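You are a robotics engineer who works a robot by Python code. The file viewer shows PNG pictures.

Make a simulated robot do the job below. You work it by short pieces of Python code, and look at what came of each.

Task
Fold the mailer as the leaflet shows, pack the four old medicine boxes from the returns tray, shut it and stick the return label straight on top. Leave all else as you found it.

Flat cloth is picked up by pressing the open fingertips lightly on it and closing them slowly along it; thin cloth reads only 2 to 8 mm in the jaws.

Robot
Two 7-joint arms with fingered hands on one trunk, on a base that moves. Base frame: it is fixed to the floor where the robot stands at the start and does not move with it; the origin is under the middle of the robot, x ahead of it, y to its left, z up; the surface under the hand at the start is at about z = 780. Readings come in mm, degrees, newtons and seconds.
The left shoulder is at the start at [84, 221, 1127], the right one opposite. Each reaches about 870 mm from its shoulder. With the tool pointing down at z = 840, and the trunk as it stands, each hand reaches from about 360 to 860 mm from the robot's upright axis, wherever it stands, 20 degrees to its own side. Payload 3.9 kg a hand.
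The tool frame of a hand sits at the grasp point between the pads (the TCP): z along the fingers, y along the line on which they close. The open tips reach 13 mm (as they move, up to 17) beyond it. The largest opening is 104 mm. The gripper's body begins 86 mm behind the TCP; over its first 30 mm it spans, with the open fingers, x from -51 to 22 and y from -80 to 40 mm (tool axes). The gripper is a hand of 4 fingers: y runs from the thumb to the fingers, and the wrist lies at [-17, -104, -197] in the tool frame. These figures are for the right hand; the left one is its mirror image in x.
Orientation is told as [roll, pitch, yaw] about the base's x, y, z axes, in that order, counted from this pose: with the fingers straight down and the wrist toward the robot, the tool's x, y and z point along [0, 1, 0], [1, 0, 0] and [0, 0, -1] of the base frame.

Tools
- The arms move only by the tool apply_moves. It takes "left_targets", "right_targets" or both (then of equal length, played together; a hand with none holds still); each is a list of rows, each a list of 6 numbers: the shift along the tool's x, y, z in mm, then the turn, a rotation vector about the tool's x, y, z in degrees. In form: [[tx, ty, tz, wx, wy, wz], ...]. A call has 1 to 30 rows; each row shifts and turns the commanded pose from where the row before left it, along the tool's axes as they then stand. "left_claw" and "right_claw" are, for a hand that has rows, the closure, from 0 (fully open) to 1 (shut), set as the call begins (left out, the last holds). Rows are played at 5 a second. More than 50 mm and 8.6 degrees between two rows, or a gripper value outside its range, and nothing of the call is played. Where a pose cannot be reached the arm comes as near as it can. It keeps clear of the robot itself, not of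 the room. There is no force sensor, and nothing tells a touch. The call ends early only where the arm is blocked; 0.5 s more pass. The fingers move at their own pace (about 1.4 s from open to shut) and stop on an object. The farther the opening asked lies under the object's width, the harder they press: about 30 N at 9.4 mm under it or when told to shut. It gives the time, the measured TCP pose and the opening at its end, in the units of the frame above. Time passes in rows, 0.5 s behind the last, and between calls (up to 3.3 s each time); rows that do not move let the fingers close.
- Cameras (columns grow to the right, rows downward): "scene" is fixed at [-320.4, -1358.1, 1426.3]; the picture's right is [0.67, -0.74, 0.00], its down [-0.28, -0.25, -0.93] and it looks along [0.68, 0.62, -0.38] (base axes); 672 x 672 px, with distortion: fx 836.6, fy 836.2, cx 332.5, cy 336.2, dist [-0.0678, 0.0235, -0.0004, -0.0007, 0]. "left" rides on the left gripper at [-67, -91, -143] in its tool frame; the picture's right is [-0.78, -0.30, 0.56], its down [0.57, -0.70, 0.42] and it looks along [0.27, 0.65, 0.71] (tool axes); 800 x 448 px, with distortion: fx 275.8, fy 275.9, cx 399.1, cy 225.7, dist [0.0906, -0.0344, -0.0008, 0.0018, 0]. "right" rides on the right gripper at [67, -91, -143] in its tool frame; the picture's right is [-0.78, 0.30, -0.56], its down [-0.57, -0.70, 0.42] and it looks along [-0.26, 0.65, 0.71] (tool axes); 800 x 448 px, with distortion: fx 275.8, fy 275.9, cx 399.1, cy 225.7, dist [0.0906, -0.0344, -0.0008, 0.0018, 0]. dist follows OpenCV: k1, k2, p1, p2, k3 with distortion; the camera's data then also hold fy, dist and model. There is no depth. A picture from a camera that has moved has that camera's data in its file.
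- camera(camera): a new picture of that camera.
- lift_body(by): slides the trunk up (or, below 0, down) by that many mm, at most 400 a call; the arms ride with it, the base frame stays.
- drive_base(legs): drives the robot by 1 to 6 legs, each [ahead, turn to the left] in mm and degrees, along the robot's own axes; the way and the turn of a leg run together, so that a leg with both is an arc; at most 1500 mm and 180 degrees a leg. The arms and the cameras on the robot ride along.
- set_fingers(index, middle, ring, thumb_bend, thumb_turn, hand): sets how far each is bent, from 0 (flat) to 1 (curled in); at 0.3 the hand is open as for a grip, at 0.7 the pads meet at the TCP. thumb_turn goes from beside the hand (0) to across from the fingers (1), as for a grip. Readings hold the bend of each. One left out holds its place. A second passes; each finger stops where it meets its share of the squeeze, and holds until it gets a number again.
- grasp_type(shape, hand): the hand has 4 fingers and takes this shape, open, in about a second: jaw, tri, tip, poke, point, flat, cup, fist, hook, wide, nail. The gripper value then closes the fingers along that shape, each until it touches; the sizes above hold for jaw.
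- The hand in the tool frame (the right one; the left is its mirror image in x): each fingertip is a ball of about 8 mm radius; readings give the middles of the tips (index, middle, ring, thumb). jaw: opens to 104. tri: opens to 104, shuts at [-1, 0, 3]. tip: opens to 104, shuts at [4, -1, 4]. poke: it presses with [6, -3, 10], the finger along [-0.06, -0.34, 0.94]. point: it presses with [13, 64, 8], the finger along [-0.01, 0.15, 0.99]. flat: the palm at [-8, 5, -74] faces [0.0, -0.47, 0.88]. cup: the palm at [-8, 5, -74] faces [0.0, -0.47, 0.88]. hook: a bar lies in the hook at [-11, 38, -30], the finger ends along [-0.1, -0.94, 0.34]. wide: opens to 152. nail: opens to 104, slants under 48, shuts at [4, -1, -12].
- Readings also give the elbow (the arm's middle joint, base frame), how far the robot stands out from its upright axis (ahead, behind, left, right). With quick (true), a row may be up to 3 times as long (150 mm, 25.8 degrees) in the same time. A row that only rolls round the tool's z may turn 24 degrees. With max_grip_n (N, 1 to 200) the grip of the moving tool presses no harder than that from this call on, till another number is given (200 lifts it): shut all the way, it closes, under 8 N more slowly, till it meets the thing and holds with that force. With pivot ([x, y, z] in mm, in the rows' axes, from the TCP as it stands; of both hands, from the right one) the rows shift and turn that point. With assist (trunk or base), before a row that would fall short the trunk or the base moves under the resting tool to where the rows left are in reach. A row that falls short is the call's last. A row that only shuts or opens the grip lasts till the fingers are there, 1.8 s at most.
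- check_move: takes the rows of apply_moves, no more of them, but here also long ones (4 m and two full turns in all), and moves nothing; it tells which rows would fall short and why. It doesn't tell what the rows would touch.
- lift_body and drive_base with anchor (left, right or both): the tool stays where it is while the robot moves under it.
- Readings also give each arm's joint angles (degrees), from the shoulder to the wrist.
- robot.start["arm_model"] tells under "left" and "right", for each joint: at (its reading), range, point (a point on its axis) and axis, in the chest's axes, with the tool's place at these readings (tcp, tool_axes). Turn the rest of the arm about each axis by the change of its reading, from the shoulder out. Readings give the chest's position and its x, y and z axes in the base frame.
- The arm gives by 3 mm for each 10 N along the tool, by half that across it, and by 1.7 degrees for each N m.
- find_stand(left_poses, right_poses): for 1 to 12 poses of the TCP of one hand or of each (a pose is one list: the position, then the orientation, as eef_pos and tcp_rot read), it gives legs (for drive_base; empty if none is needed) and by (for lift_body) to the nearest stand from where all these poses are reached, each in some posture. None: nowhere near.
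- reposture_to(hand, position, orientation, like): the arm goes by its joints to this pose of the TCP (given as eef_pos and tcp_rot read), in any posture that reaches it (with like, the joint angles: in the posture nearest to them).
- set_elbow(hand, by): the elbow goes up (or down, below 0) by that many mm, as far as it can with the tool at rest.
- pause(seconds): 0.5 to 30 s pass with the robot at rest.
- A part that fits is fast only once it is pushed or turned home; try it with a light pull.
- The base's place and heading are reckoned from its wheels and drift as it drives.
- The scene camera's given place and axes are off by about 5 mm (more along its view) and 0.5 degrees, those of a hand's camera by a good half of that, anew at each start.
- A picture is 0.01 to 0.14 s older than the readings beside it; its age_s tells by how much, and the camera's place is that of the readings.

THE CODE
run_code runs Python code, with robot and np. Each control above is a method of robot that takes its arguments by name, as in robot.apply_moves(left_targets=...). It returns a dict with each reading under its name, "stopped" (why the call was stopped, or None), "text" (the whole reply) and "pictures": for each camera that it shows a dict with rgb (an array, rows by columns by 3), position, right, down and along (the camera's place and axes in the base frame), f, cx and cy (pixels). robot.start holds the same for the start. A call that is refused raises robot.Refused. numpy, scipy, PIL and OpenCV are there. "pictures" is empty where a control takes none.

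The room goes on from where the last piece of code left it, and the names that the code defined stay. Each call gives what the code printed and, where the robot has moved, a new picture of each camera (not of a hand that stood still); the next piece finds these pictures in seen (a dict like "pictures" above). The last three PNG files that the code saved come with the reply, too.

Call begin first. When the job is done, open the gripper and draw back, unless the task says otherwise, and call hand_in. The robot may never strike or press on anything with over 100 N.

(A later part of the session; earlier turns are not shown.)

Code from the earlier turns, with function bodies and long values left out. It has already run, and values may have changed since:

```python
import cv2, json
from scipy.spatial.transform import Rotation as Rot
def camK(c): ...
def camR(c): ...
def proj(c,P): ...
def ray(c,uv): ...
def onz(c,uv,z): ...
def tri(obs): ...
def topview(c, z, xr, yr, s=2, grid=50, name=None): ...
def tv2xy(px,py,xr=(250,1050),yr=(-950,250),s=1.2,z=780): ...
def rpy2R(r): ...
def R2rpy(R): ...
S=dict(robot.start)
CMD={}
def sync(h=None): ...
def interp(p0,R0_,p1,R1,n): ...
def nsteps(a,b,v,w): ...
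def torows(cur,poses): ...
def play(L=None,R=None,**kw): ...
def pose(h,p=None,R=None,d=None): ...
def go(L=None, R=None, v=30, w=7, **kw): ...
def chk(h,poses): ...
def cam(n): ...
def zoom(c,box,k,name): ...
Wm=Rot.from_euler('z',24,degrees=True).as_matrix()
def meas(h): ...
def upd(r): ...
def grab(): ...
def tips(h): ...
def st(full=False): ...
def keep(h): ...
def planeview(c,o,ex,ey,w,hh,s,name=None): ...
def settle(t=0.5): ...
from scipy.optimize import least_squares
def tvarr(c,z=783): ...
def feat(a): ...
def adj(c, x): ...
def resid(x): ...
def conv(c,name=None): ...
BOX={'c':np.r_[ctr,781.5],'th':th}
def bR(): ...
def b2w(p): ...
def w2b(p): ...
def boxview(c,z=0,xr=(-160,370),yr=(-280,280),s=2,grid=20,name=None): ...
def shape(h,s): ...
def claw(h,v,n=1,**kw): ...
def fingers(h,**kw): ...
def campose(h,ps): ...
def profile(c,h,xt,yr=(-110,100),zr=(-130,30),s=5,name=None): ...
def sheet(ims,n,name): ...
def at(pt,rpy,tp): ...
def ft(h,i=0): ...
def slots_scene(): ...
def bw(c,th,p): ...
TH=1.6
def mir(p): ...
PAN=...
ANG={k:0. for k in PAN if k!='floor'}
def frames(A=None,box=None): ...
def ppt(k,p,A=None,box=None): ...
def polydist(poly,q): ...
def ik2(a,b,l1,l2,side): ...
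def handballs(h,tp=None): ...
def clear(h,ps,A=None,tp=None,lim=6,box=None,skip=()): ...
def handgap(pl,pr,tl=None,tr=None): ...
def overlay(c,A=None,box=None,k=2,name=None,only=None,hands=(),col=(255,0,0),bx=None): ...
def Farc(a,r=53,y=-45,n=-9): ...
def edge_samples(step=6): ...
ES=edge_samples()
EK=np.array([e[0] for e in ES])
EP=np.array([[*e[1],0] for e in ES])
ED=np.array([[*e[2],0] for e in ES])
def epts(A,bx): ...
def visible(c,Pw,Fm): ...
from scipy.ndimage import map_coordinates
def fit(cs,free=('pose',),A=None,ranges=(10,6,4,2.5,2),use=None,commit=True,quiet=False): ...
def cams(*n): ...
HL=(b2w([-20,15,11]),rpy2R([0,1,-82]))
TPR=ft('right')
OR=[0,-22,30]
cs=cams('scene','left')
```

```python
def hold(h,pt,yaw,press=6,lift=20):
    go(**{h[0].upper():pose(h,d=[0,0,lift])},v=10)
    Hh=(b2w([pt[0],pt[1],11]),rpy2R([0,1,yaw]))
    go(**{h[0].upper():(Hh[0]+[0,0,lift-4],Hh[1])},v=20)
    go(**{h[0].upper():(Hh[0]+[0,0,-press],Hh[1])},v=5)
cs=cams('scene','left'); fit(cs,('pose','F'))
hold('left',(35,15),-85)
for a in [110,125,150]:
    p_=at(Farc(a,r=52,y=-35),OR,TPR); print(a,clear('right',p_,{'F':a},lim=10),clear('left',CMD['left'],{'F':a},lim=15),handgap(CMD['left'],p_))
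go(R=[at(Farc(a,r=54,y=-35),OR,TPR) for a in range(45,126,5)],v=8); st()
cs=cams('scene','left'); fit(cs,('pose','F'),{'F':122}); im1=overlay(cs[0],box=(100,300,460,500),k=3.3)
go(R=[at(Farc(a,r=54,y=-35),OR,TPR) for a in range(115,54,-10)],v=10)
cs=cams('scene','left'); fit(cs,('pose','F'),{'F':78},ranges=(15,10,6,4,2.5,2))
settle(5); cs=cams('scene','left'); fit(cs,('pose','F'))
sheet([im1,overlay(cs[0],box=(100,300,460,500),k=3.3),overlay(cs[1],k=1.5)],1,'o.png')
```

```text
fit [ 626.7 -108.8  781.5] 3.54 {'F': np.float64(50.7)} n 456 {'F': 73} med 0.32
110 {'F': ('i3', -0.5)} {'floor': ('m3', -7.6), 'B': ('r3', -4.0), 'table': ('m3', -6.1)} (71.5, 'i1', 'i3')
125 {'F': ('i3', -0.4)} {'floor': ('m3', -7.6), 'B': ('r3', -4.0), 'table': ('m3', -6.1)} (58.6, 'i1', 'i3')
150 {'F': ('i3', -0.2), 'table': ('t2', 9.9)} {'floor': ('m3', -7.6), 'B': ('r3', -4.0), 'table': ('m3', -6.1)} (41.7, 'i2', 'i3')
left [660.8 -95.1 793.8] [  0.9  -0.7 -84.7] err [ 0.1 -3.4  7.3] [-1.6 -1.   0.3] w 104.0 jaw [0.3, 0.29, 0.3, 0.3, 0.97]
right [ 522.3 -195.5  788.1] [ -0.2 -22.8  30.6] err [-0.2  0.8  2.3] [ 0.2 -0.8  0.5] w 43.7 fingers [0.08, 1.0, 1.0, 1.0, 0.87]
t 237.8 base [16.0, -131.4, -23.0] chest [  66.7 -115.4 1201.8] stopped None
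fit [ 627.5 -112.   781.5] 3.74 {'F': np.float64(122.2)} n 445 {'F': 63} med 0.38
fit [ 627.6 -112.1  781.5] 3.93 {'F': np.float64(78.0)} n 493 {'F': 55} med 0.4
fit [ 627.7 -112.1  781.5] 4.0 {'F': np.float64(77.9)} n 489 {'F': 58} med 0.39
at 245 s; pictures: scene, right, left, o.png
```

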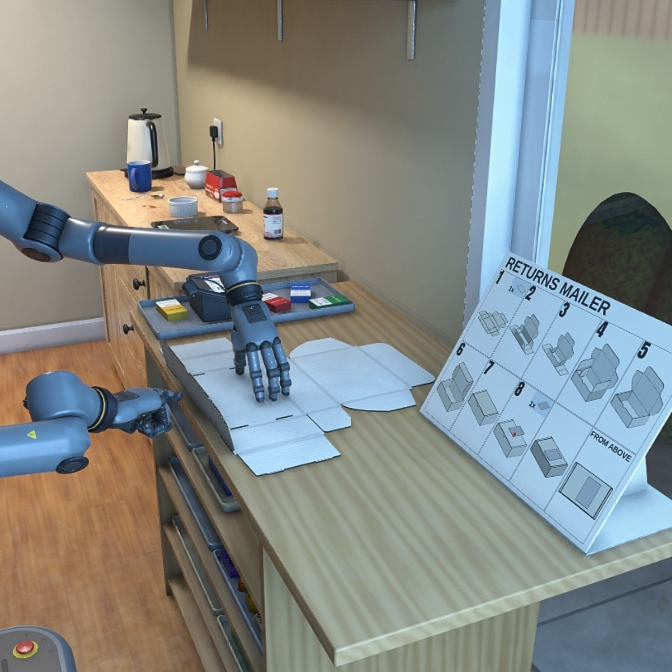

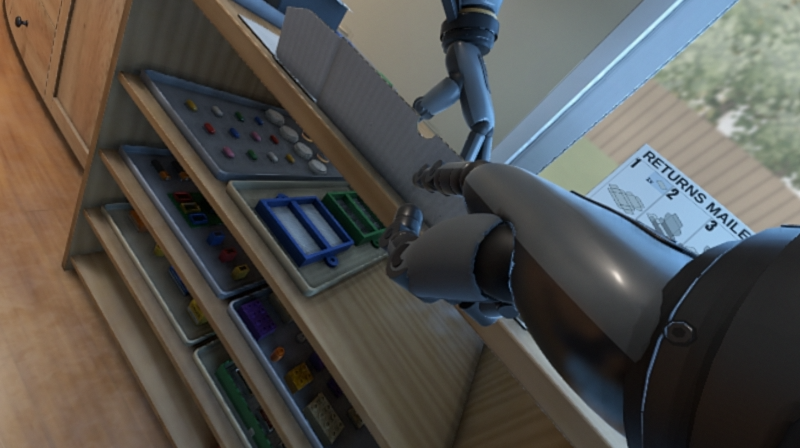

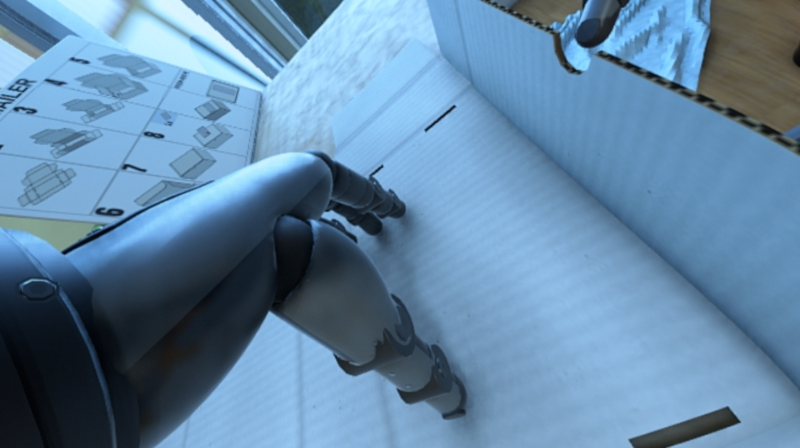

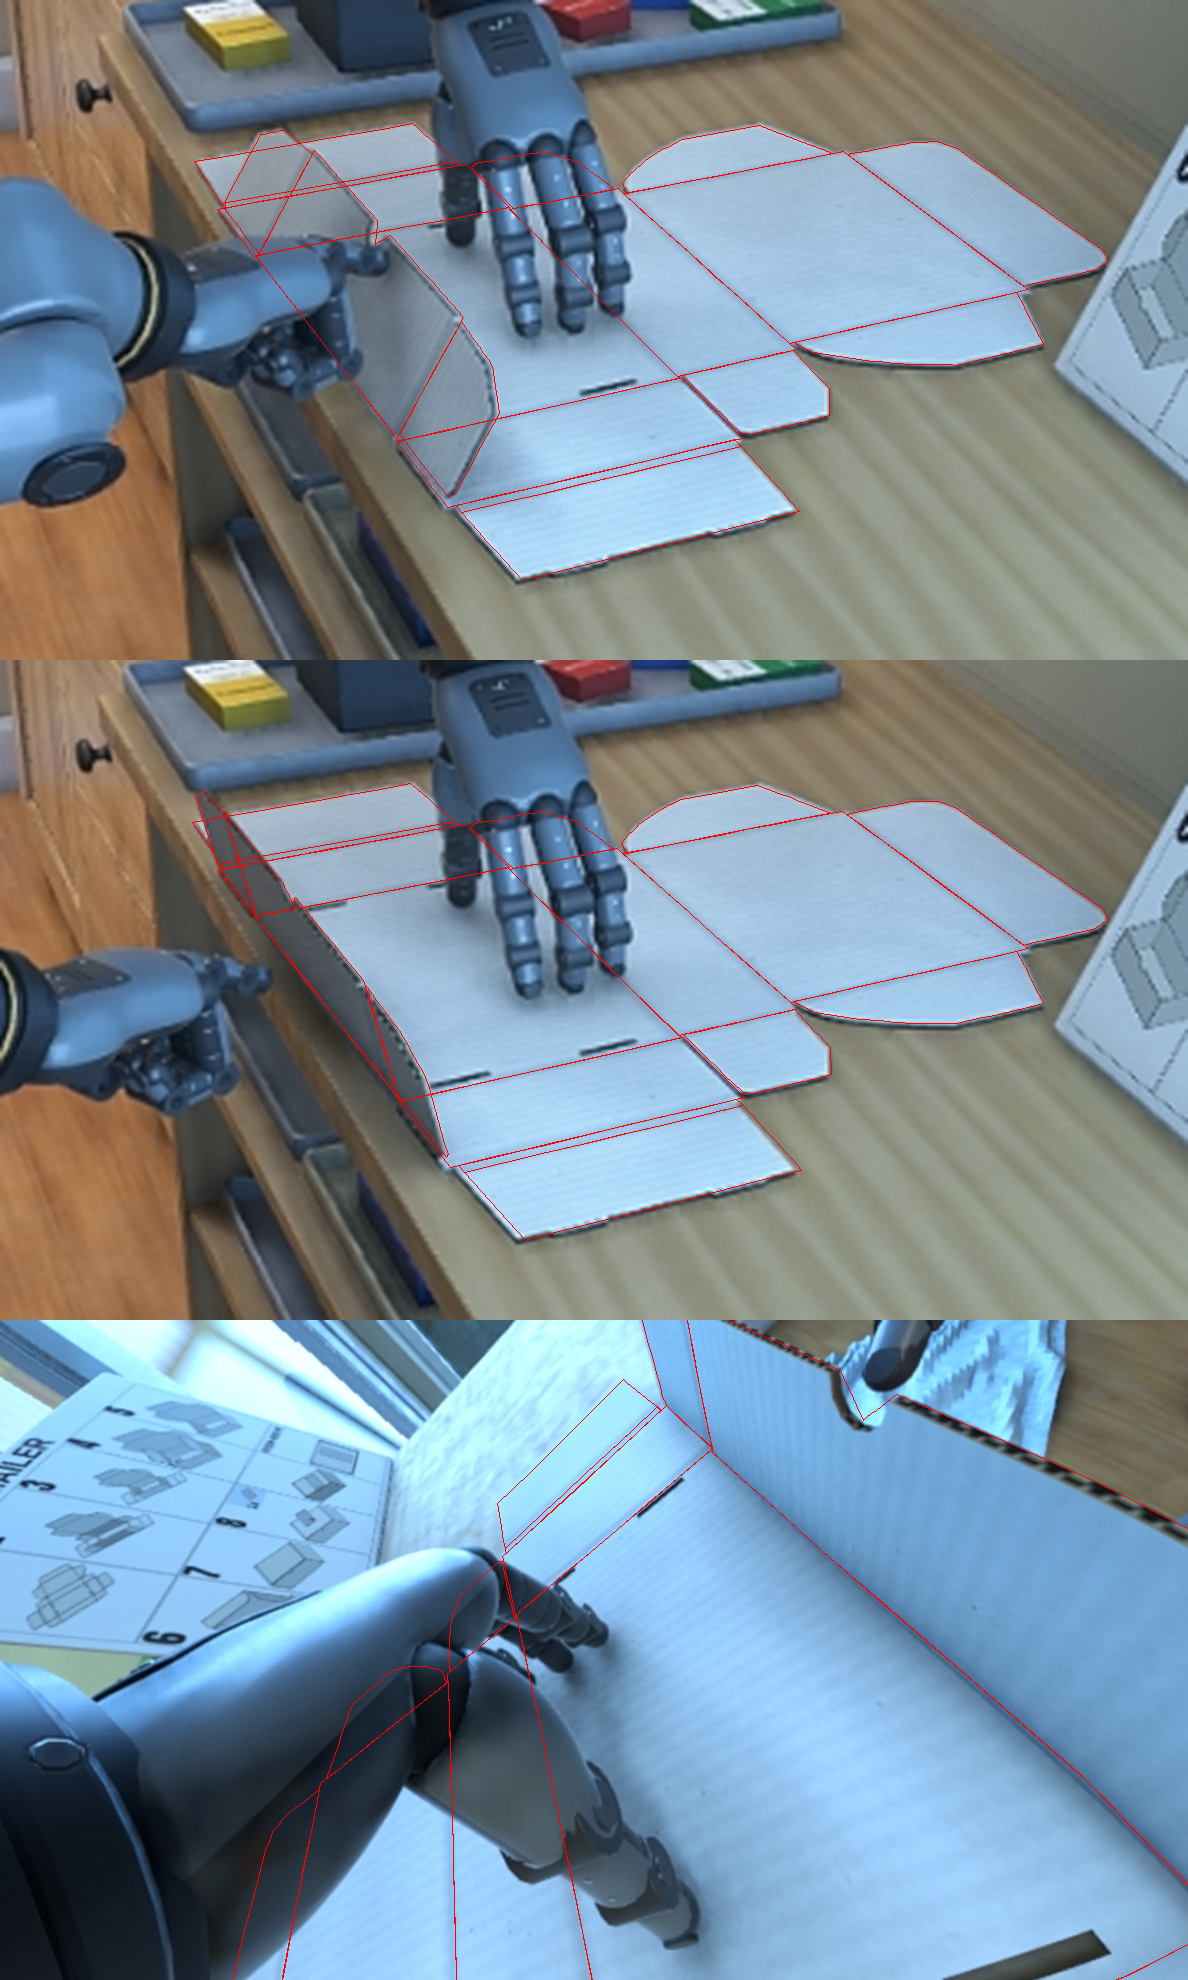

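```python
go(R=[at(Farc(a,r=54,y=-35),OR,TPR) for a in list(range(70,136,5))+[139]],v=8); st()
cs=cams('scene','left'); fit(cs,('pose','F'),{'F':135})
go(R=[at(Farc(a,r=54,y=-35),OR,TPR) for a in range(130,69,-10)],v=10)
cs=cams('scene','left'); fit(cs,('pose','F'),{'F':88})
sheet([overlay(cs[0],box=(100,300,460,500),k=3.3),overlay(cs[1],k=1.5)],1,'o.png')
```

```text
left [660.6 -95.1 793.9] [  0.8  -0.6 -84.7] err [-0.1 -3.4  7.4] [-1.5 -0.9  0.3] w 103.7 jaw [0.3, 0.3, 0.3, 0.3, 0.97]
right [ 531.6 -198.9  778.4] [ -0.2 -22.6  30.5] err [-3.4  0.2 -0.2] [ 0.1 -0.6  0.4] w 46.6 fingers [0.03, 1.0, 1.0, 1.0, 0.87]
t 248.3 base [16.0, -131.4, -23.0] chest [  67.3 -115.1 1202.2] stopped None
fit [ 627.9 -110.5  781.5] 3.32 {'F': np.float64(132.2)} n 423 {'F': 66} med 0.25
fit [ 627.7 -111.3  781.5] 3.42 {'F': np.float64(88.3)} n 471 {'F': 64} med 0.3
at 251 s; pictures: scene, right, o.png
```

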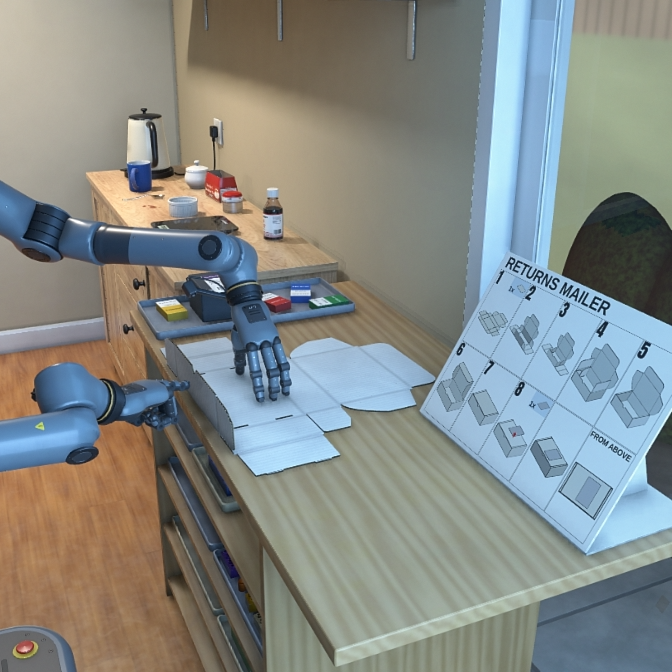

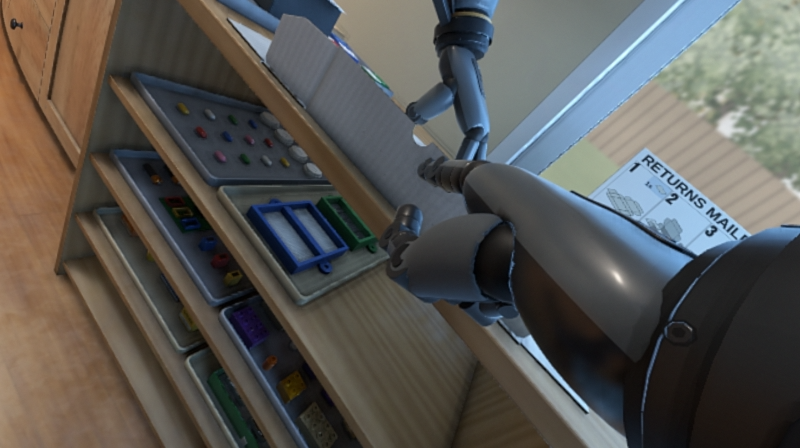

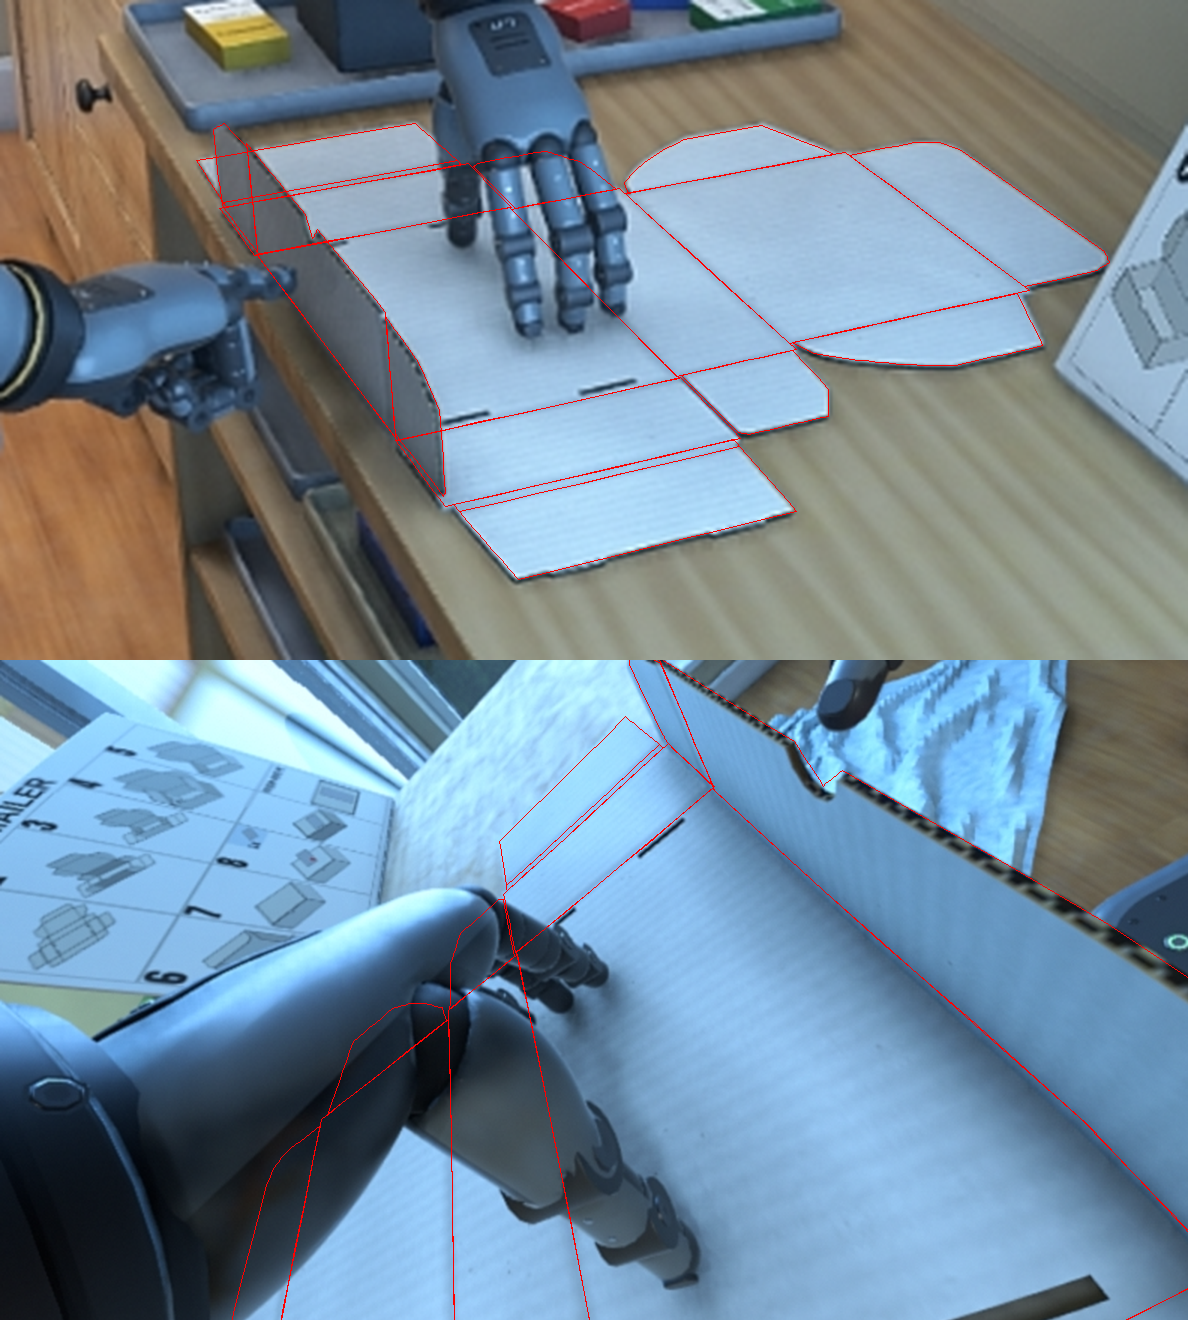

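```python
go(R=pose('right',d=[-20,-60,60]),v=25)
go(R=pose('right',p=[560,-420,930],R=[0,-15,40]))
go(L=pose('left',d=[0,0,110]),v=20)
G=(ppt('F',[-74.5-42,0,0]),rpy2R([0,-1.5,BOX['th']])); print(G[0])
print(chk('left',[(G[0]+[0,0,70],G[1]),G,(G[0]+[-55,0,0],G[1])]))
go(L=(G[0]+[0,0,70],G[1])); go(L=G,v=15); st(True)
```

```text
[ 552.1 -115.8  822.7]
every row is in reach
left fingertips at the last pose, as now bent (base frame): [[456.0, -339.0, 820.0], [465.0, -318.0, 819.0], [473.0, -295.0, 822.0], [349.0, -286.0, 819.0]]
left [ 550.8 -116.9  819.8] [ 0.1 -1.6  3.4] err [-1.4 -1.1 -2.9] [ 0.1 -0.1 -0. ] w 103.5 jaw [0.3, 0.3, 0.3, 0.3, 0.97]
   joints [19.2, 18.9, -58.3, 108.7, -9.6, -86.2, 67.8] elbow [250.  175.5 943.7] 
   tips [[610.6, -125.2, 819.0], [609.4, -102.1, 817.1], [607.6, -78.4, 820.6], [490.7, -119.9, 817.9]]
right [ 561.9 -419.7  929.2] [ -0.2 -15.3  40.4] err [ 1.9  0.3 -0.8] [ 0.  -0.4  0.3] w 46.5 fingers [0.03, 1.0, 1.0, 1.0, 0.87]
   joints [-10.1, 43.5, 17.0, 105.6, -97.5, 65.0, 132.7] elbow [ 126.5 -542.5 1001.9] 
   tips [[614.6, -354.2, 971.1], [552.4, -441.8, 981.0], [562.0, -459.1, 984.7], [566.1, -390.6, 962.6]]
t 260.4 base [16.0, -131.4, -23.0] chest [  68.8 -114.4 1203.1] stopped None
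at 260 s; pictures: scene, right, left
```

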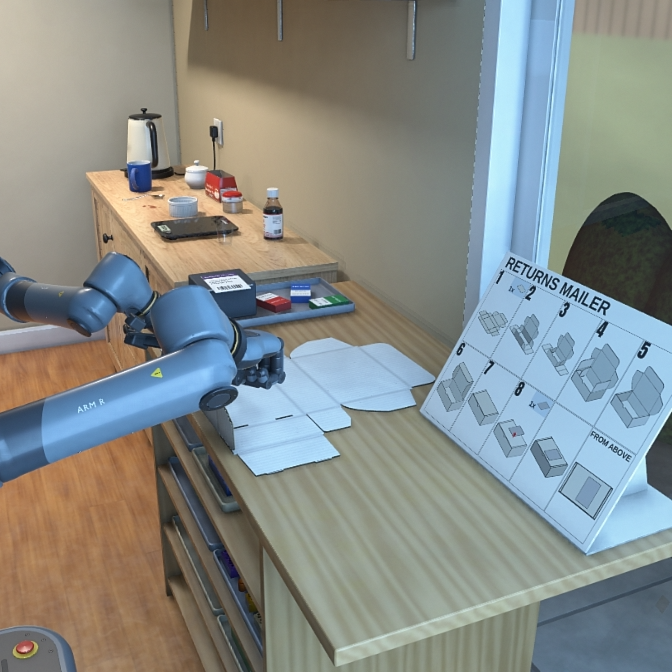

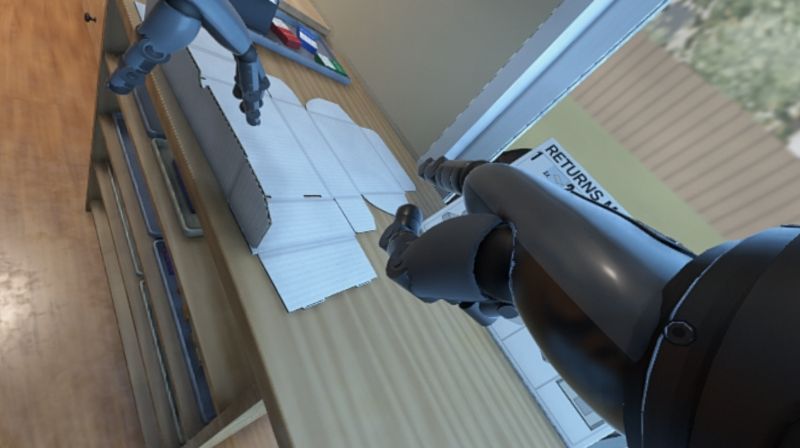

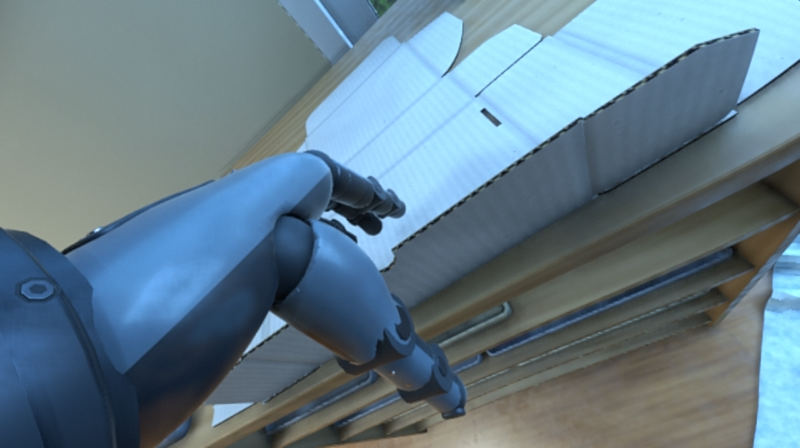

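```python
go(L=pose('left',d=[1,0,3]))
claw('left',0.85,3); claw('left',1.0,3,max_grip_n=10); st(True)
def carry(h,c2,th2,dz=0):
    # rigid move of the commanded pose that takes the box to (c2,th2)
    Rz=Rot.from_euler('z',th2-BOX['th'],degrees=True).as_matrix(); p,R=CMD[h]
    return np.r_[c2,BOX['c'][2]+dz]+Rz@(p-BOX['c']),Rz@R
go(L=carry('left',[578,-112],0.5,1),v=8,w=2); st()
BOX['c'][:2]=[578,-112]; BOX['th']=0.5
claw('left',0.5,3); cs=cams(); fit(cs,('pose','F'))
sheet([overlay(cs[2],k=1.5),overlay(cs[1],k=1.5)],1,'o.png')
```

```text
left [ 550.9 -116.3  823.2] [ 0.1 -1.6  3.4] err [-2.2 -0.5 -2.5] [ 0.1 -0.1 -0. ] w 0.9 jaw [0.71, 0.7, 0.71, 0.69, 1.0]
   joints [19.2, 18.9, -58.2, 109.0, -9.6, -86.5, 67.6] elbow [250.  175.5 943.7] 
   tips [[557.5, -123.2, 819.1], [556.5, -105.3, 820.3], [555.3, -86.2, 823.6], [542.4, -116.2, 821.2]]
right [ 561.8 -419.7  929.3] [ -0.2 -15.3  40.4] err [ 1.8  0.3 -0.7] [ 0.  -0.4  0.3] w 46.5 fingers [0.03, 1.0, 1.0, 1.0, 0.87]
   joints [-10.1, 43.5, 17.0, 105.6, -97.5, 65.0, 132.7] elbow [ 126.5 -542.5 1001.9] 
   tips [[614.5, -354.2, 971.2], [552.3, -441.8, 981.1], [561.9, -459.1, 984.8], [566.0, -390.6, 962.7]]
t 265.1 base [16.0, -131.4, -23.0] chest [  68.7 -114.5 1203.1] stopped None
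left [ 500.7 -114.3  825.3] [ 0.2 -1.7  0.4] err [-2.6 -1.6 -1.4] [ 0.2 -0.2 -0.1] w 1.5 jaw [0.7, 0.71, 0.71, 0.68, 1.0]
right [ 561.9 -419.7  929.4] [ -0.2 -15.3  40.4] err [ 1.9  0.3 -0.6] [ 0.  -0.4  0.3] w 46.5 fingers [0.03, 1.0, 1.0, 1.0, 0.87]
t 267.0 base [16.0, -131.4, -23.0] chest [  69.8 -114.5 1203. ] stopped None
fit [ 575.9 -109.6  781.5] 3.96 {'F': np.float64(84.3)} n 849 {'F': 52} med 0.38
at 269 s; pictures: scene, left, o.png
```

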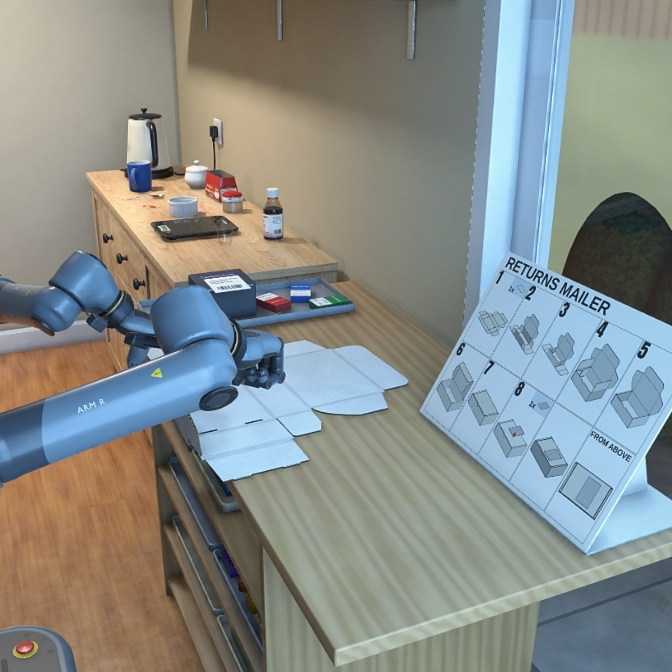

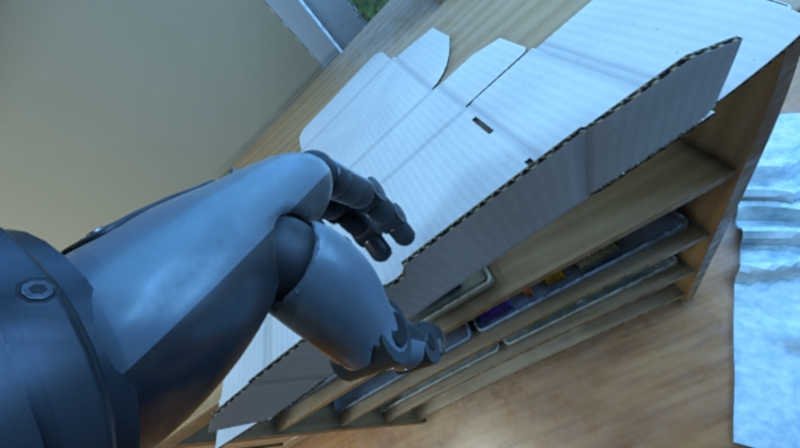

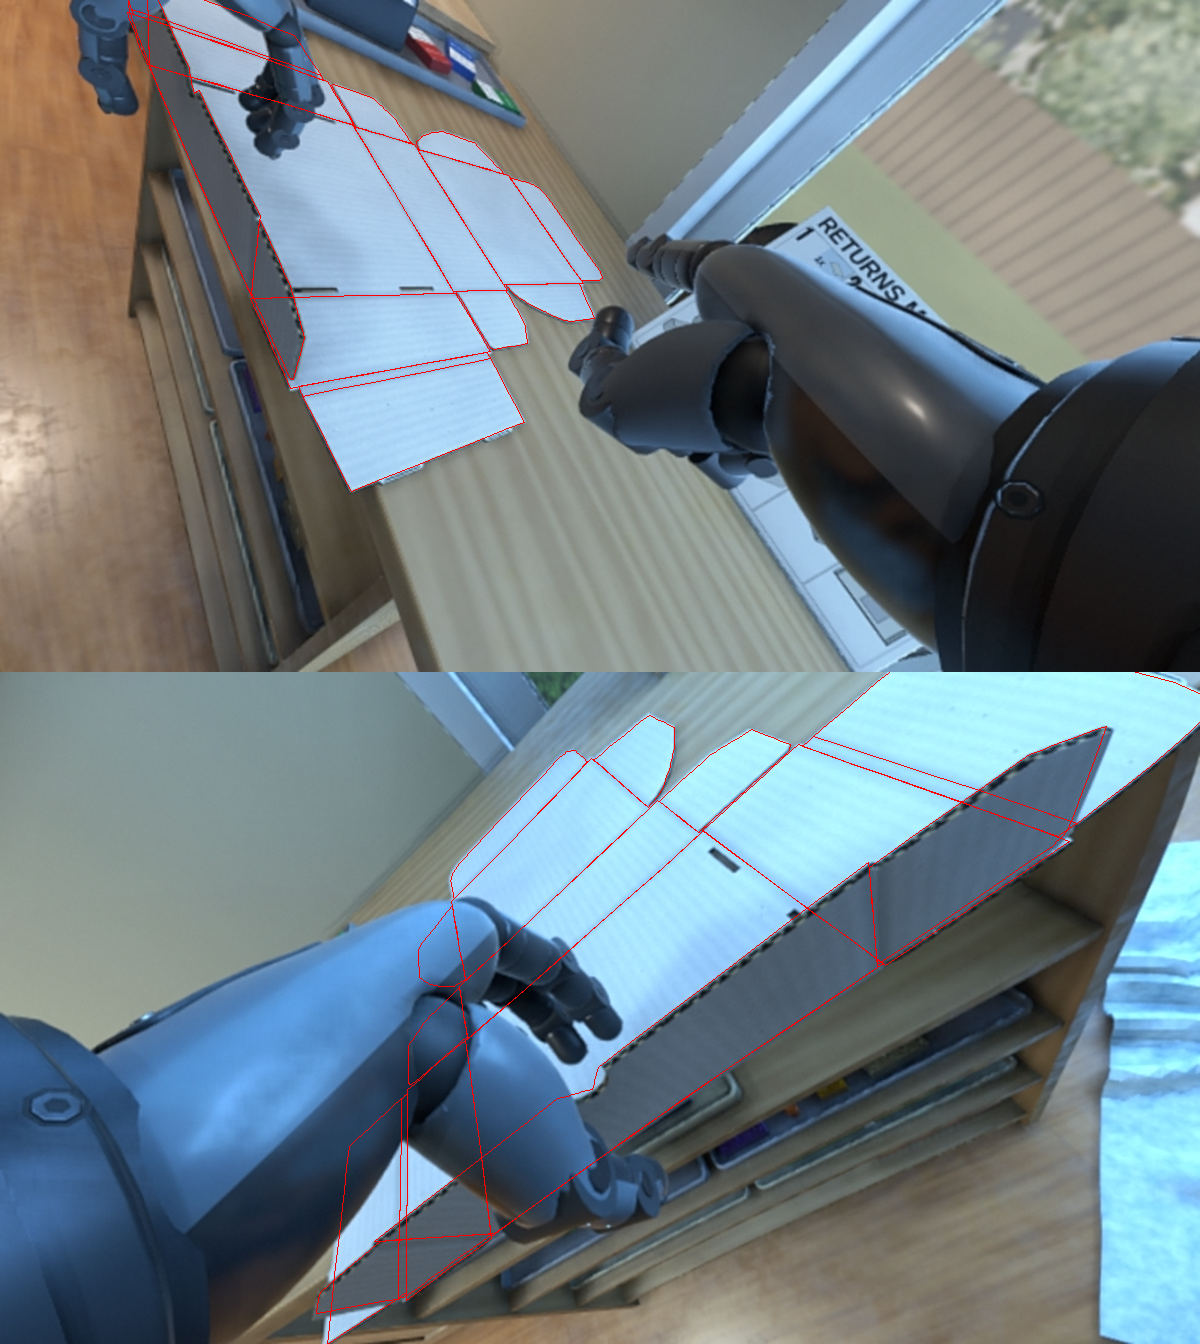

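```python
claw('left',0.3,2); go(L=pose('left',d=[0,0,70]),v=20)
def repost(h,ps,like=None):
    kw={'like':[float(a) for a in like]} if like is not None else {}
    upd(robot.reposture_to(hand=h,position=[float(a) for a in Wm.T@ps[0]],orientation=[float(a) for a in R2rpy(Wm.T@ps[1])],**kw)); CMD[h]=ps
_frames0=frames
def frames(A=None,box=None):
    box=box or BOX; Fm=_frames0(A,box)
    if box.get('tilt'):
        Rb=Rot.from_euler('z',box['th'],degrees=True).as_matrix(); Rt=Rot.from_rotvec(Rb[:,1]*np.radians(box['tilt'])).as_matrix()
        o=np.array(box['c'])+Rb@[74.5,0,-TH/2]
        Fm={k:(Rt@R,o+Rt@(t-o)) for k,(R,t) in Fm.items()}
    return Fm
TP3=np.array([[13,63,0.3],[-11,-7,-55.5],[-30.5,-10,-61],[19,30,-26.]])   # point, right hand
TP1=TP3.copy(); TP1[0]=[15,85,-14]
def mirT(T): return np.array(T)*[-1,1,1]
for yaw in [95,110]:
  HR=at(b2w([100,-75,8]),[0,-8,yaw],TP3[0])
  for t in [0,30,60,70,80]:
    bx={**BOX,'tilt':t}; pl=at(ppt('floor',[-60,-70,-9],{'B':t},bx),[0,-25,-35],mirT(TP1)[0])
    print(yaw,t,clear('right',HR,{'B':t},TP3,lim=25,box=bx,skip=('B','lid','eBR','DR')),clear('left',pl,{'B':t},mirT(TP1),lim=12,box=bx),handgap(pl,HR,mirT(TP1),TP3))
  print(chk('right',HR))
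```

```text
95 0 {'floor': ('i3', 18.2), 'SR': ('t2', 24.4), 'table': ('i3', 1.5)} {'floor': ('i2', -7.7), 'F': ('i2', -9.7), 'table': ('i3', 6.1)} (145.1, 'i3', 'i3')
95 30 {'floor': ('i3', 18.2), 'SR': ('t2', 24.9), 'table': ('i3', 1.5)} {'floor': ('i2', -9.7), 'F': ('i2', -9.2)} (130.5, 'i3', 'i1')
95 60 {'floor': ('i3', 18.2), 'SR': ('t2', 22.3), 'IR': ('cam', 21.9), 'table': ('i3', 1.5)} {'floor': ('i2', -2.5), 'F': ('i2', -2.0)} (98.8, 'i3', 'i1')
95 70 {'floor': ('i3', 18.2), 'SR': ('t2', 19.5), 'IR': ('cam', -0.4), 'table': ('i3', 1.5)} {'floor': ('i2', -0.4), 'F': ('i2', -0.1)} (86.3, 'i3', 'i1')
95 80 {'floor': ('t3', 16.2), 'SR': ('t2', 15.7), 'IR': ('cam', -18.3), 'table': ('i3', 1.5)} {'floor': ('i3', 0.2), 'F': ('i2', 2.0)} (74.1, 'i3', 'i1')
every row is in reach
right fingertips at the last pose, as now bent (base frame): [[554.0, -414.0, 812.0], [546.0, -519.0, 835.0], [563.0, -529.0, 839.0], [531.0, -471.0, 810.0]]
110 0 {'floor': ('i3', 18.2), 'table': ('i3', 1.5)} {'floor': ('i2', -7.7), 'F': ('i2', -9.7), 'table': ('i3', 6.1)} (145.1, 'i3', 'i3')
110 30 {'floor': ('i3', 18.2), 'table': ('i3', 1.5)} {'floor': ('i2', -9.7), 'F': ('i2', -9.2)} (132.1, 'i3', 'i1')
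110 60 {'floor': ('i3', 18.2), 'table': ('i3', 1.5)} {'floor': ('i2', -2.5), 'F': ('i2', -2.0)} (103.5, 'i3', 'i1')
110 70 {'floor': ('i3', 18.2), 'table': ('i3', 1.5)} {'floor': ('i2', -0.4), 'F': ('i2', -0.1)} (92.0, 'i3', 'i1')
110 80 {'floor': ('i3', 17.8), 'IR': ('cam', 22.6), 'table': ('i3', 1.5)} {'floor': ('i3', 0.2), 'F': ('i2', 2.0)} (79.6, 'i3', 'i1')
right hand would fall short: row 1 (row 1: joint 4 at its end (1 is at the shoulder); short by 27.0 mm and 7.0 degrees; the last pose is in reach with the trunk moved by -100.0 mm; with assist the robot looks for a place from which the rows are in reach)
right fingertips at the last pose, as now bent (base frame): [[547.0, -413.0, 812.0], [567.0, -517.0, 835.0], [586.0, -522.0, 839.0], [540.0, -474.0, 810.0]]
at 271 s; pictures: scene, left
```

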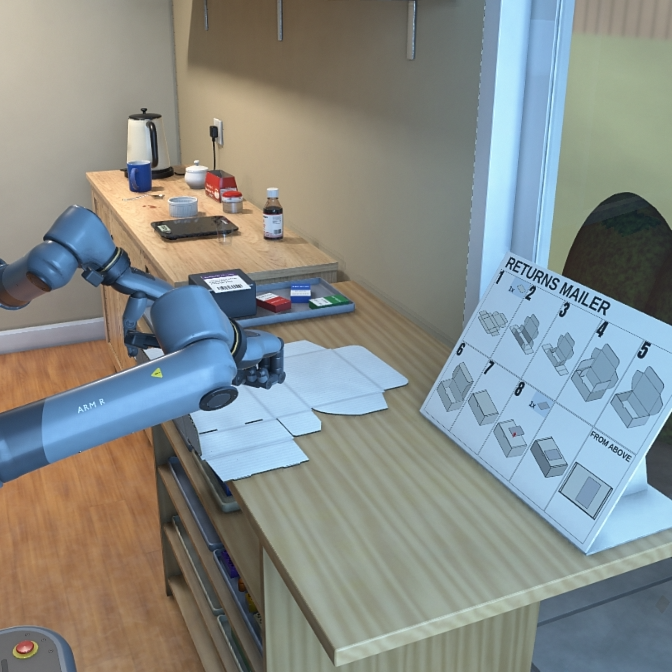

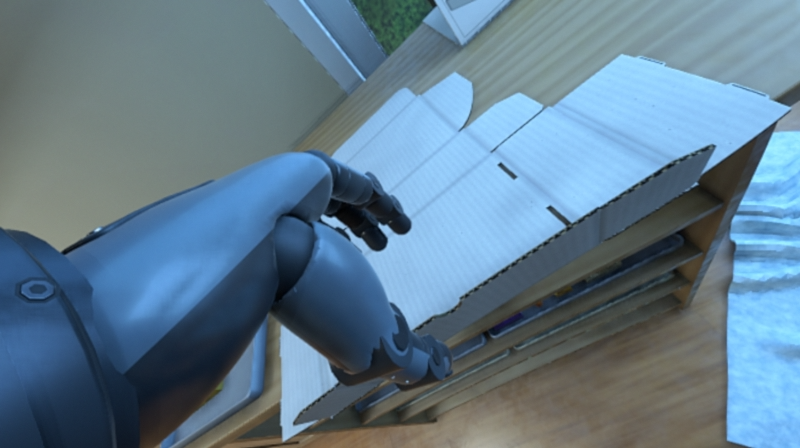

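```python
import inspect
def handballs(h,tp=None):
    T=np.array(tp if tp is not None else S[h+'_fingertips'],float).copy(); sg=1 if h=='right' else -1; T[:,0]*=sg
    key=(h,)+tuple(np.round(T).ravel())
    if key in HBC: return HBC[key]
    B=[]
    def seg(a,b,r0,r1,name):
        n=max(2,int(np.linalg.norm(b-a)/5)+1)
        for s in np.linspace(0,1,n): B.append((*(a+(b-a)*s),r0+(r1-r0)*s,name))
    qs=np.radians(np.arange(0,115,2.))
    for i,(x0,l1,l2,l3) in enumerate([(11,46,24,13),(-11,51,28,15.5),(-33,48,26,14.5)]):
        m=np.array([x0,31,-76.]) if i<2 else np.array([x0,27,-78.]); t=T[i]
        dd=np.linalg.norm((t-m)[1:]); a0=np.arctan2(t[2]-m[2],t[1]-m[1])
        e=l1+l2*np.exp(1j*qs)+l3*np.exp(1j*qs*1.65); j=np.abs(np.abs(e)-dd-0.7).argmin(); q=qs[j]; a=a0-np.angle(e[j])
        p1=m+[(t[0]-x0)*.5,l1*np.cos(a),l1*np.sin(a)]; p2=p1+[(t[0]-x0)*.3,l2*np.cos(a+q),l2*np.sin(a+q)]
        nm='imr'[i]; seg(m,p1,10,10,nm+'1'); seg(p1,p2,10,9,nm+'2'); seg(p2,t,9,8,nm+'3')
    b=np.array([4,-28,-97.]); t=T[3]; mc=ik2(b,t,52,48 if np.linalg.norm(t-b)>92 else 42,np.array([0.3*(t[0]>30),-1,0.3]))
    seg(b,mc,16,12,'t1'); ip=ik2(mc,t,32,19,np.array([0,-1,0.5])); seg(mc,ip,11,10,'t2'); seg(ip,t,10,8,'t3')
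    for x0 in [10,-12,-38]: seg(np.array([x0,25,-80.]),np.array([x0*.6-7,-52,-119.]),12,16,'palm')
    seg(np.array([-17,-64,-138.]),np.array([-17,-104,-197.]),33,48,'wrist')
    B.append((67,-91,-143,18,'cam')); B.append((72,-100,-155,18,'cam'))
    C=np.array([b[:4] for b in B]); C[:,0]*=sg
    HBC[key]=(C,[b[4] for b in B]); return HBC[key]
HBC={}
go(L=pose('left',p=[480,-20,930]),v=25)
shape('left','point'); shape('right','point')
HR=at(b2w([100,-75,8]),[0,-8,103],TP3[0])
repost('right',(HR[0]+[0,-30,130],HR[1]),like=[45,40,-45,70,80,-60,-50]); st(True)
upd(robot.lift_body(by=-50)); sync(); settle(); st(True)
print(chk('right',HR))
```

```text
left [477.9 -19.9 931.9] [ 0.2 -1.7  0.4] err [-2.1  0.1  1.9] [ 0.2 -0.2 -0.1] w 96.1 point [0.3, 1.0, 1.0, 1.0, 0.87]
   joints [9.2, 32.5, -47.9, 142.1, -4.1, -100.3, 56.6] elbow [200.3 245.5 951.5] 
   tips [[541.0, -32.9, 934.1], [469.3, -9.1, 987.9], [465.4, 9.5, 992.1], [507.1, -39.0, 958.9]]
right [ 707.3 -264.2  911.7] [  0.  -8. 103.] err [-0.2  1.1  0.7] [-0. -0. -0.] w 0.1 point [0.29, 1.0, 1.0, 1.0, 0.87]
   joints [56.7, 38.4, -37.1, 59.5, 103.4, -88.4, -79.2] elbow [ 407.4 -451.5 1109.1] 
   tips [[682.5, -209.6, 916.5], [721.3, -276.2, 965.8], [740.9, -275.1, 969.8], [682.7, -243.1, 942.1]]
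t 280.8 base [16.0, -131.4, -23.0] chest [  68.5 -114.4 1201.5] stopped None
left [478.6 -19.4 881.2] [ 0.2 -1.7  0.4] err [ 0.1  0.2 -0.4] [0. 0. 0.] w 96.1 point [0.3, 1.0, 1.0, 1.0, 0.87]
   joints [8.9, 32.9, -48.2, 141.9, -4.3, -99.5, 56.9] elbow [198.4 248.  905.5] 
   tips [[541.6, -32.4, 883.4], [469.9, -8.6, 937.2], [466.1, 10.0, 941.4], [507.7, -38.5, 908.2]]
right [ 707.5 -264.6  860.6] [  0.  -8. 103.] err [1.1 0.8 0.3] [-0.   0.1  0. ] w 0.1 point [0.29, 1.0, 1.0, 1.0, 0.87]
   joints [56.5, 38.2, -37.1, 59.2, 103.2, -88.3, -79.5] elbow [ 405.7 -452.7 1063.4] 
   tips [[682.7, -210.0, 865.4], [721.4, -276.6, 914.7], [741.1, -275.5, 918.7], [682.8, -243.5, 891.0]]
t 282.5 base [16.0, -131.4, -23.0] chest [  69.9 -114.9 1156. ] stopped None
every row is in reach
right fingertips at the last pose, as now bent (base frame): [[551.0, -443.0, 787.0], [560.0, -520.0, 836.0], [578.0, -527.0, 841.0], [538.0, -474.0, 812.0]]
at 283 s; pictures: scene, right, left
```

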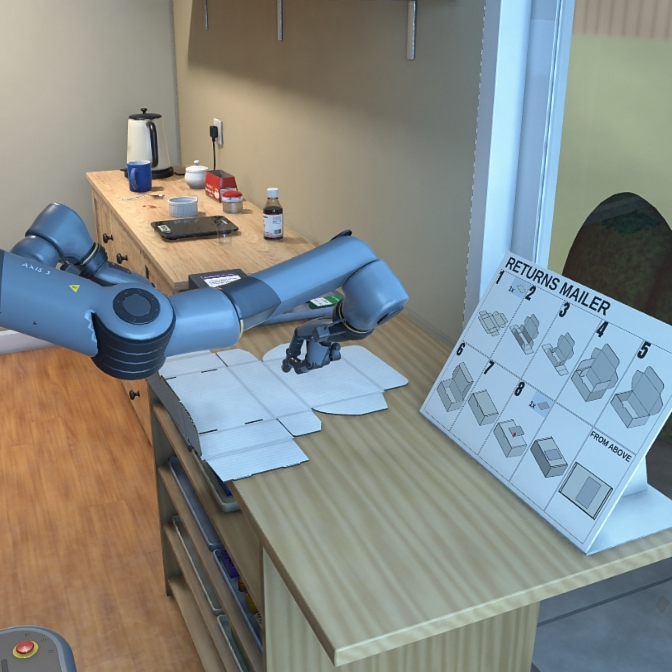

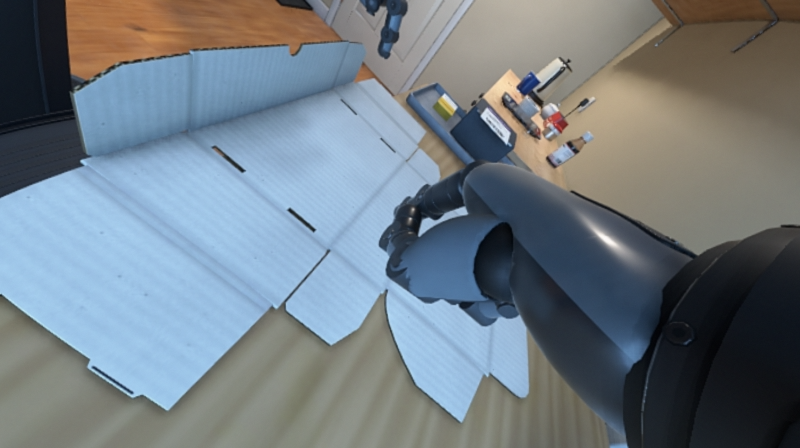

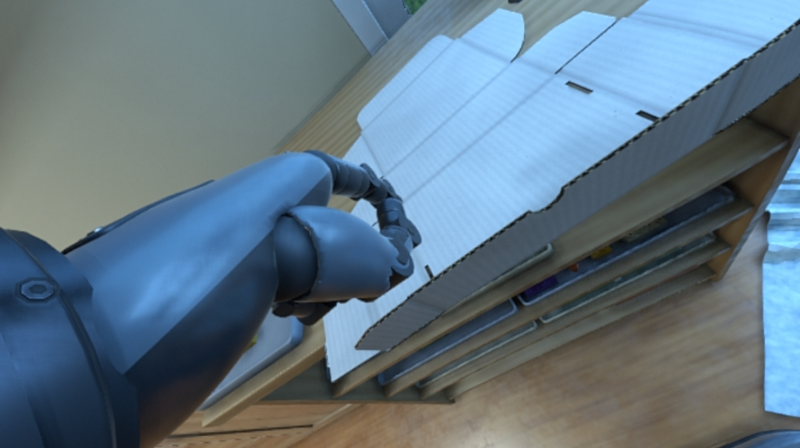

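```python
play(L=[CMD['left']],max_grip_n=200)
fingers('left',index=0.1); settle(1); TPL=ft('left'); TPR=ft('right'); print(TPL,TPR)
cs=cams(); fit(cs,('pose','F'))
HR=at(b2w([98,-70,8]),[0,-5,103],TPR)
go(R=(HR[0]+[0,0,12],HR[1]),v=15); go(R=(HR[0]+[0,0,-6],HR[1]),v=4); print(w2b(tips('right')[0]),ft('right'))
OL=[0,-25,-35]
pre=at(b2w([-115,-55,-35]),OL,TPL); pin=at(b2w([-60,-60,-30]),OL,TPL)
print(chk('left',[(pre[0]+[0,0,150],pre[1]),pre,pin])); print(clear('left',pre,lim=20),clear('left',pin,lim=20))
```

```text
[-15.4  84.  -13.2] [11.9 58.9  3.4]
fit [ 575.8 -108.6  781.5] 3.96 {'F': np.float64(83.8)} n 959 {'F': 95} med 0.38
[ 98.5 -70.8   8.8] [12.3 59.3  1.7]
every row is in reach
left fingertips at the last pose, as now bent (base frame): [[406.0, -370.0, 751.0], [376.0, -270.0, 751.0], [390.0, -256.0, 754.0], [374.0, -325.0, 739.0]]
{} {'floor': ('palm', 3.9), 'F': ('palm', 1.9), 'table': ('i3', 6.9)}
at 288 s; pictures: scene, right, left
```

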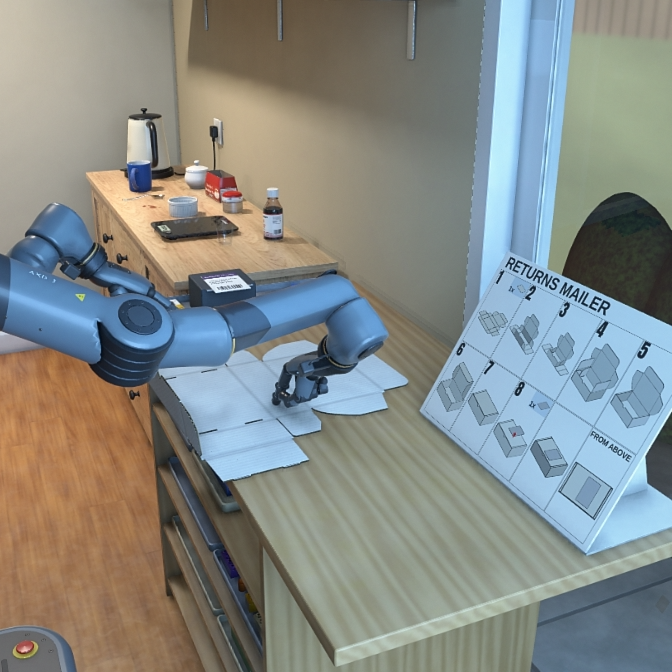

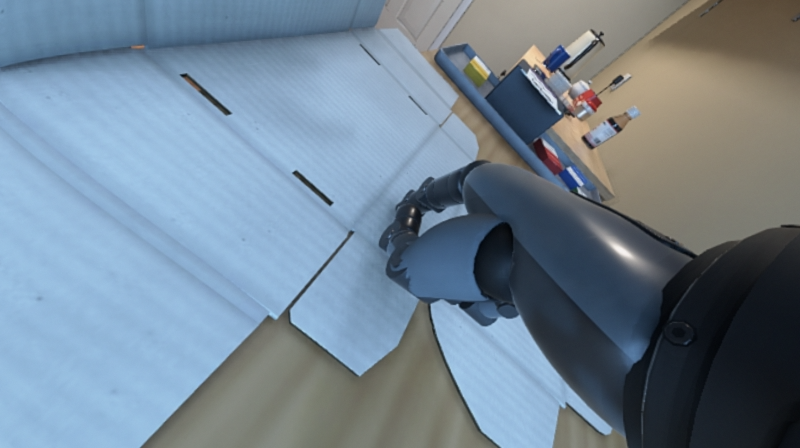

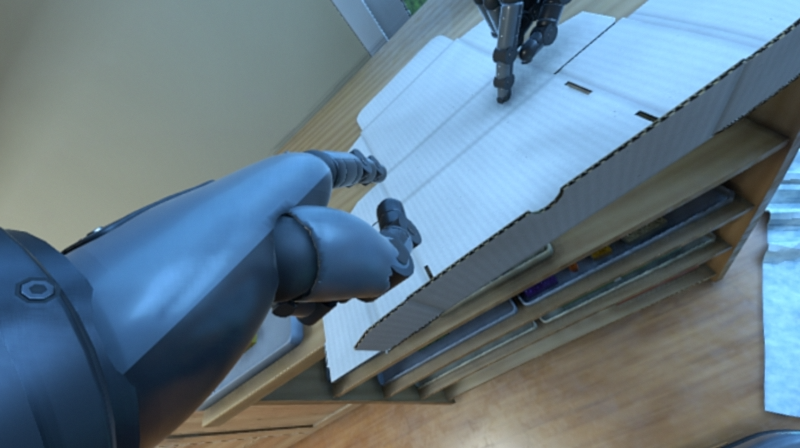

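```python
OL=[0,-28,-24]
def Larc(t,x=-61,y=-58): return at(ppt('floor',[x,y,-9],{'B':t},{**BOX,'tilt':t}),OL,TPL)
pre=at(b2w([-120,-50,-30]),OL,TPL); pin=at(b2w([-61,-58,-28]),OL,TPL)
print(chk('left',[(pre[0]+[0,0,150],pre[1]),pre,pin]+[Larc(t) for t in [0,20,40,70]])); print(clear('left',pre,lim=20),clear('left',pin,lim=20))
for t in [0,10,20,40,60,72]: print(t,clear('left',Larc(t),{'B':t},box={**BOX,'tilt':t},lim=12))
r=go(L=[(pre[0]+[0,0,150],pre[1]),pre,pin],v=20); st(True)
if not r['stopped']:
    go(L=[Larc(t) for t in range(-4,36,3)],v=8); st(True)
cs=cams()
bx={**BOX,'tilt':36}
sheet([overlay(cs[0],{'B':36},box=(100,250,460,500),k=3.3,bx=bx),overlay(cs[2],{'B':36},k=1.5,bx=bx)],1,'o.png')
```

```text
every row is in reach
left fingertips at the last pose, as now bent (base frame): [[482.0, -395.0, 904.0], [433.0, -303.0, 899.0], [444.0, -286.0, 902.0], [442.0, -357.0, 890.0]]
{} {'floor': ('i2', 7.0), 'F': ('i2', 7.0), 'table': ('i3', 8.1)}
0 {'floor': ('i2', -8.8), 'F': ('i2', -8.8), 'table': ('i3', 8.1)}
10 {'floor': ('i2', -6.0), 'F': ('i2', -6.0)}
20 {'floor': ('i2', -3.3), 'F': ('i2', -3.3)}
40 {'floor': ('i3', 0.2), 'F': ('i2', 1.3)}
60 {'floor': ('i3', 0.2), 'F': ('i2', 5.1)}
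72 {'floor': ('i3', 0.2), 'F': ('i3', 6.4)}
left [ 462.2 -130.1  702.5] [  0.3 -27.8 -24.3] err [-1.  -1.1  0.1] [ 0.3  0.1 -0.2] w 42.0 fingers [0.1, 1.0, 1.0, 1.0, 0.87]
   joints [3.2, 37.1, -70.7, 105.8, -57.2, -42.3, 89.7] elbow [158.6 260.4 905. ] 
   tips [[517.9, -172.2, 753.3], [437.1, -106.9, 749.0], [440.0, -87.8, 751.2], [467.1, -153.5, 739.5]]
right [ 704.3 -227.   783.7] [  0.   -5.2 102.9] err [ 1.  -0.5  1.9] [ 0.2  0.  -0.1] w 95.7 point [0.29, 1.0, 1.0, 1.0, 0.87]
   joints [54.8, 30.3, -41.0, 53.7, 97.2, -81.6, -82.3] elbow [ 410.7 -414.3 1032.9] 
   tips [[678.0, -167.8, 789.8], [717.6, -236.3, 838.4], [737.3, -235.1, 842.7], [679.3, -204.4, 812.8]]
t 291.8 base [16.0, -131.4, -23.0] chest [  69.1 -114.5 1153.1] stopped None
left [ 484.6 -127.1  798.4] [  0.3 -27.8 -24.5] err [ 2.2  0.6 -1.6] [ 0.3  0.1 -0.4] w 38.0 fingers [0.14, 1.0, 1.0, 1.0, 0.87]
   joints [8.1, 41.0, -69.1, 122.8, -39.5, -51.6, 73.4] elbow [183.9 279.8 922.8] 
   tips [[539.0, -168.2, 842.6], [459.6, -103.8, 844.9], [462.6, -84.8, 847.1], [489.5, -150.6, 835.4]]
right [ 704.2 -225.6  787. ] [ -0.   -5.8 102.7] err [1.  0.9 5.2] [ 0.8  0.2 -0.3] w 0.0 point [0.29, 1.0, 1.0, 1.0, 0.87]
   joints [54.9, 30.2, -40.6, 53.4, 97.6, -81.8, -82.5] elbow [ 410.7 -414.3 1032.9] 
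   tips [[678.3, -166.5, 793.3], [717.7, -235.5, 841.6], [737.3, -234.4, 845.8], [679.4, -203.2, 816.4]]
t 295.3 base [16.0, -131.4, -23.0] chest [  68.6 -114.6 1153.4] stopped None
at 295 s; pictures: scene, left, o.png
```

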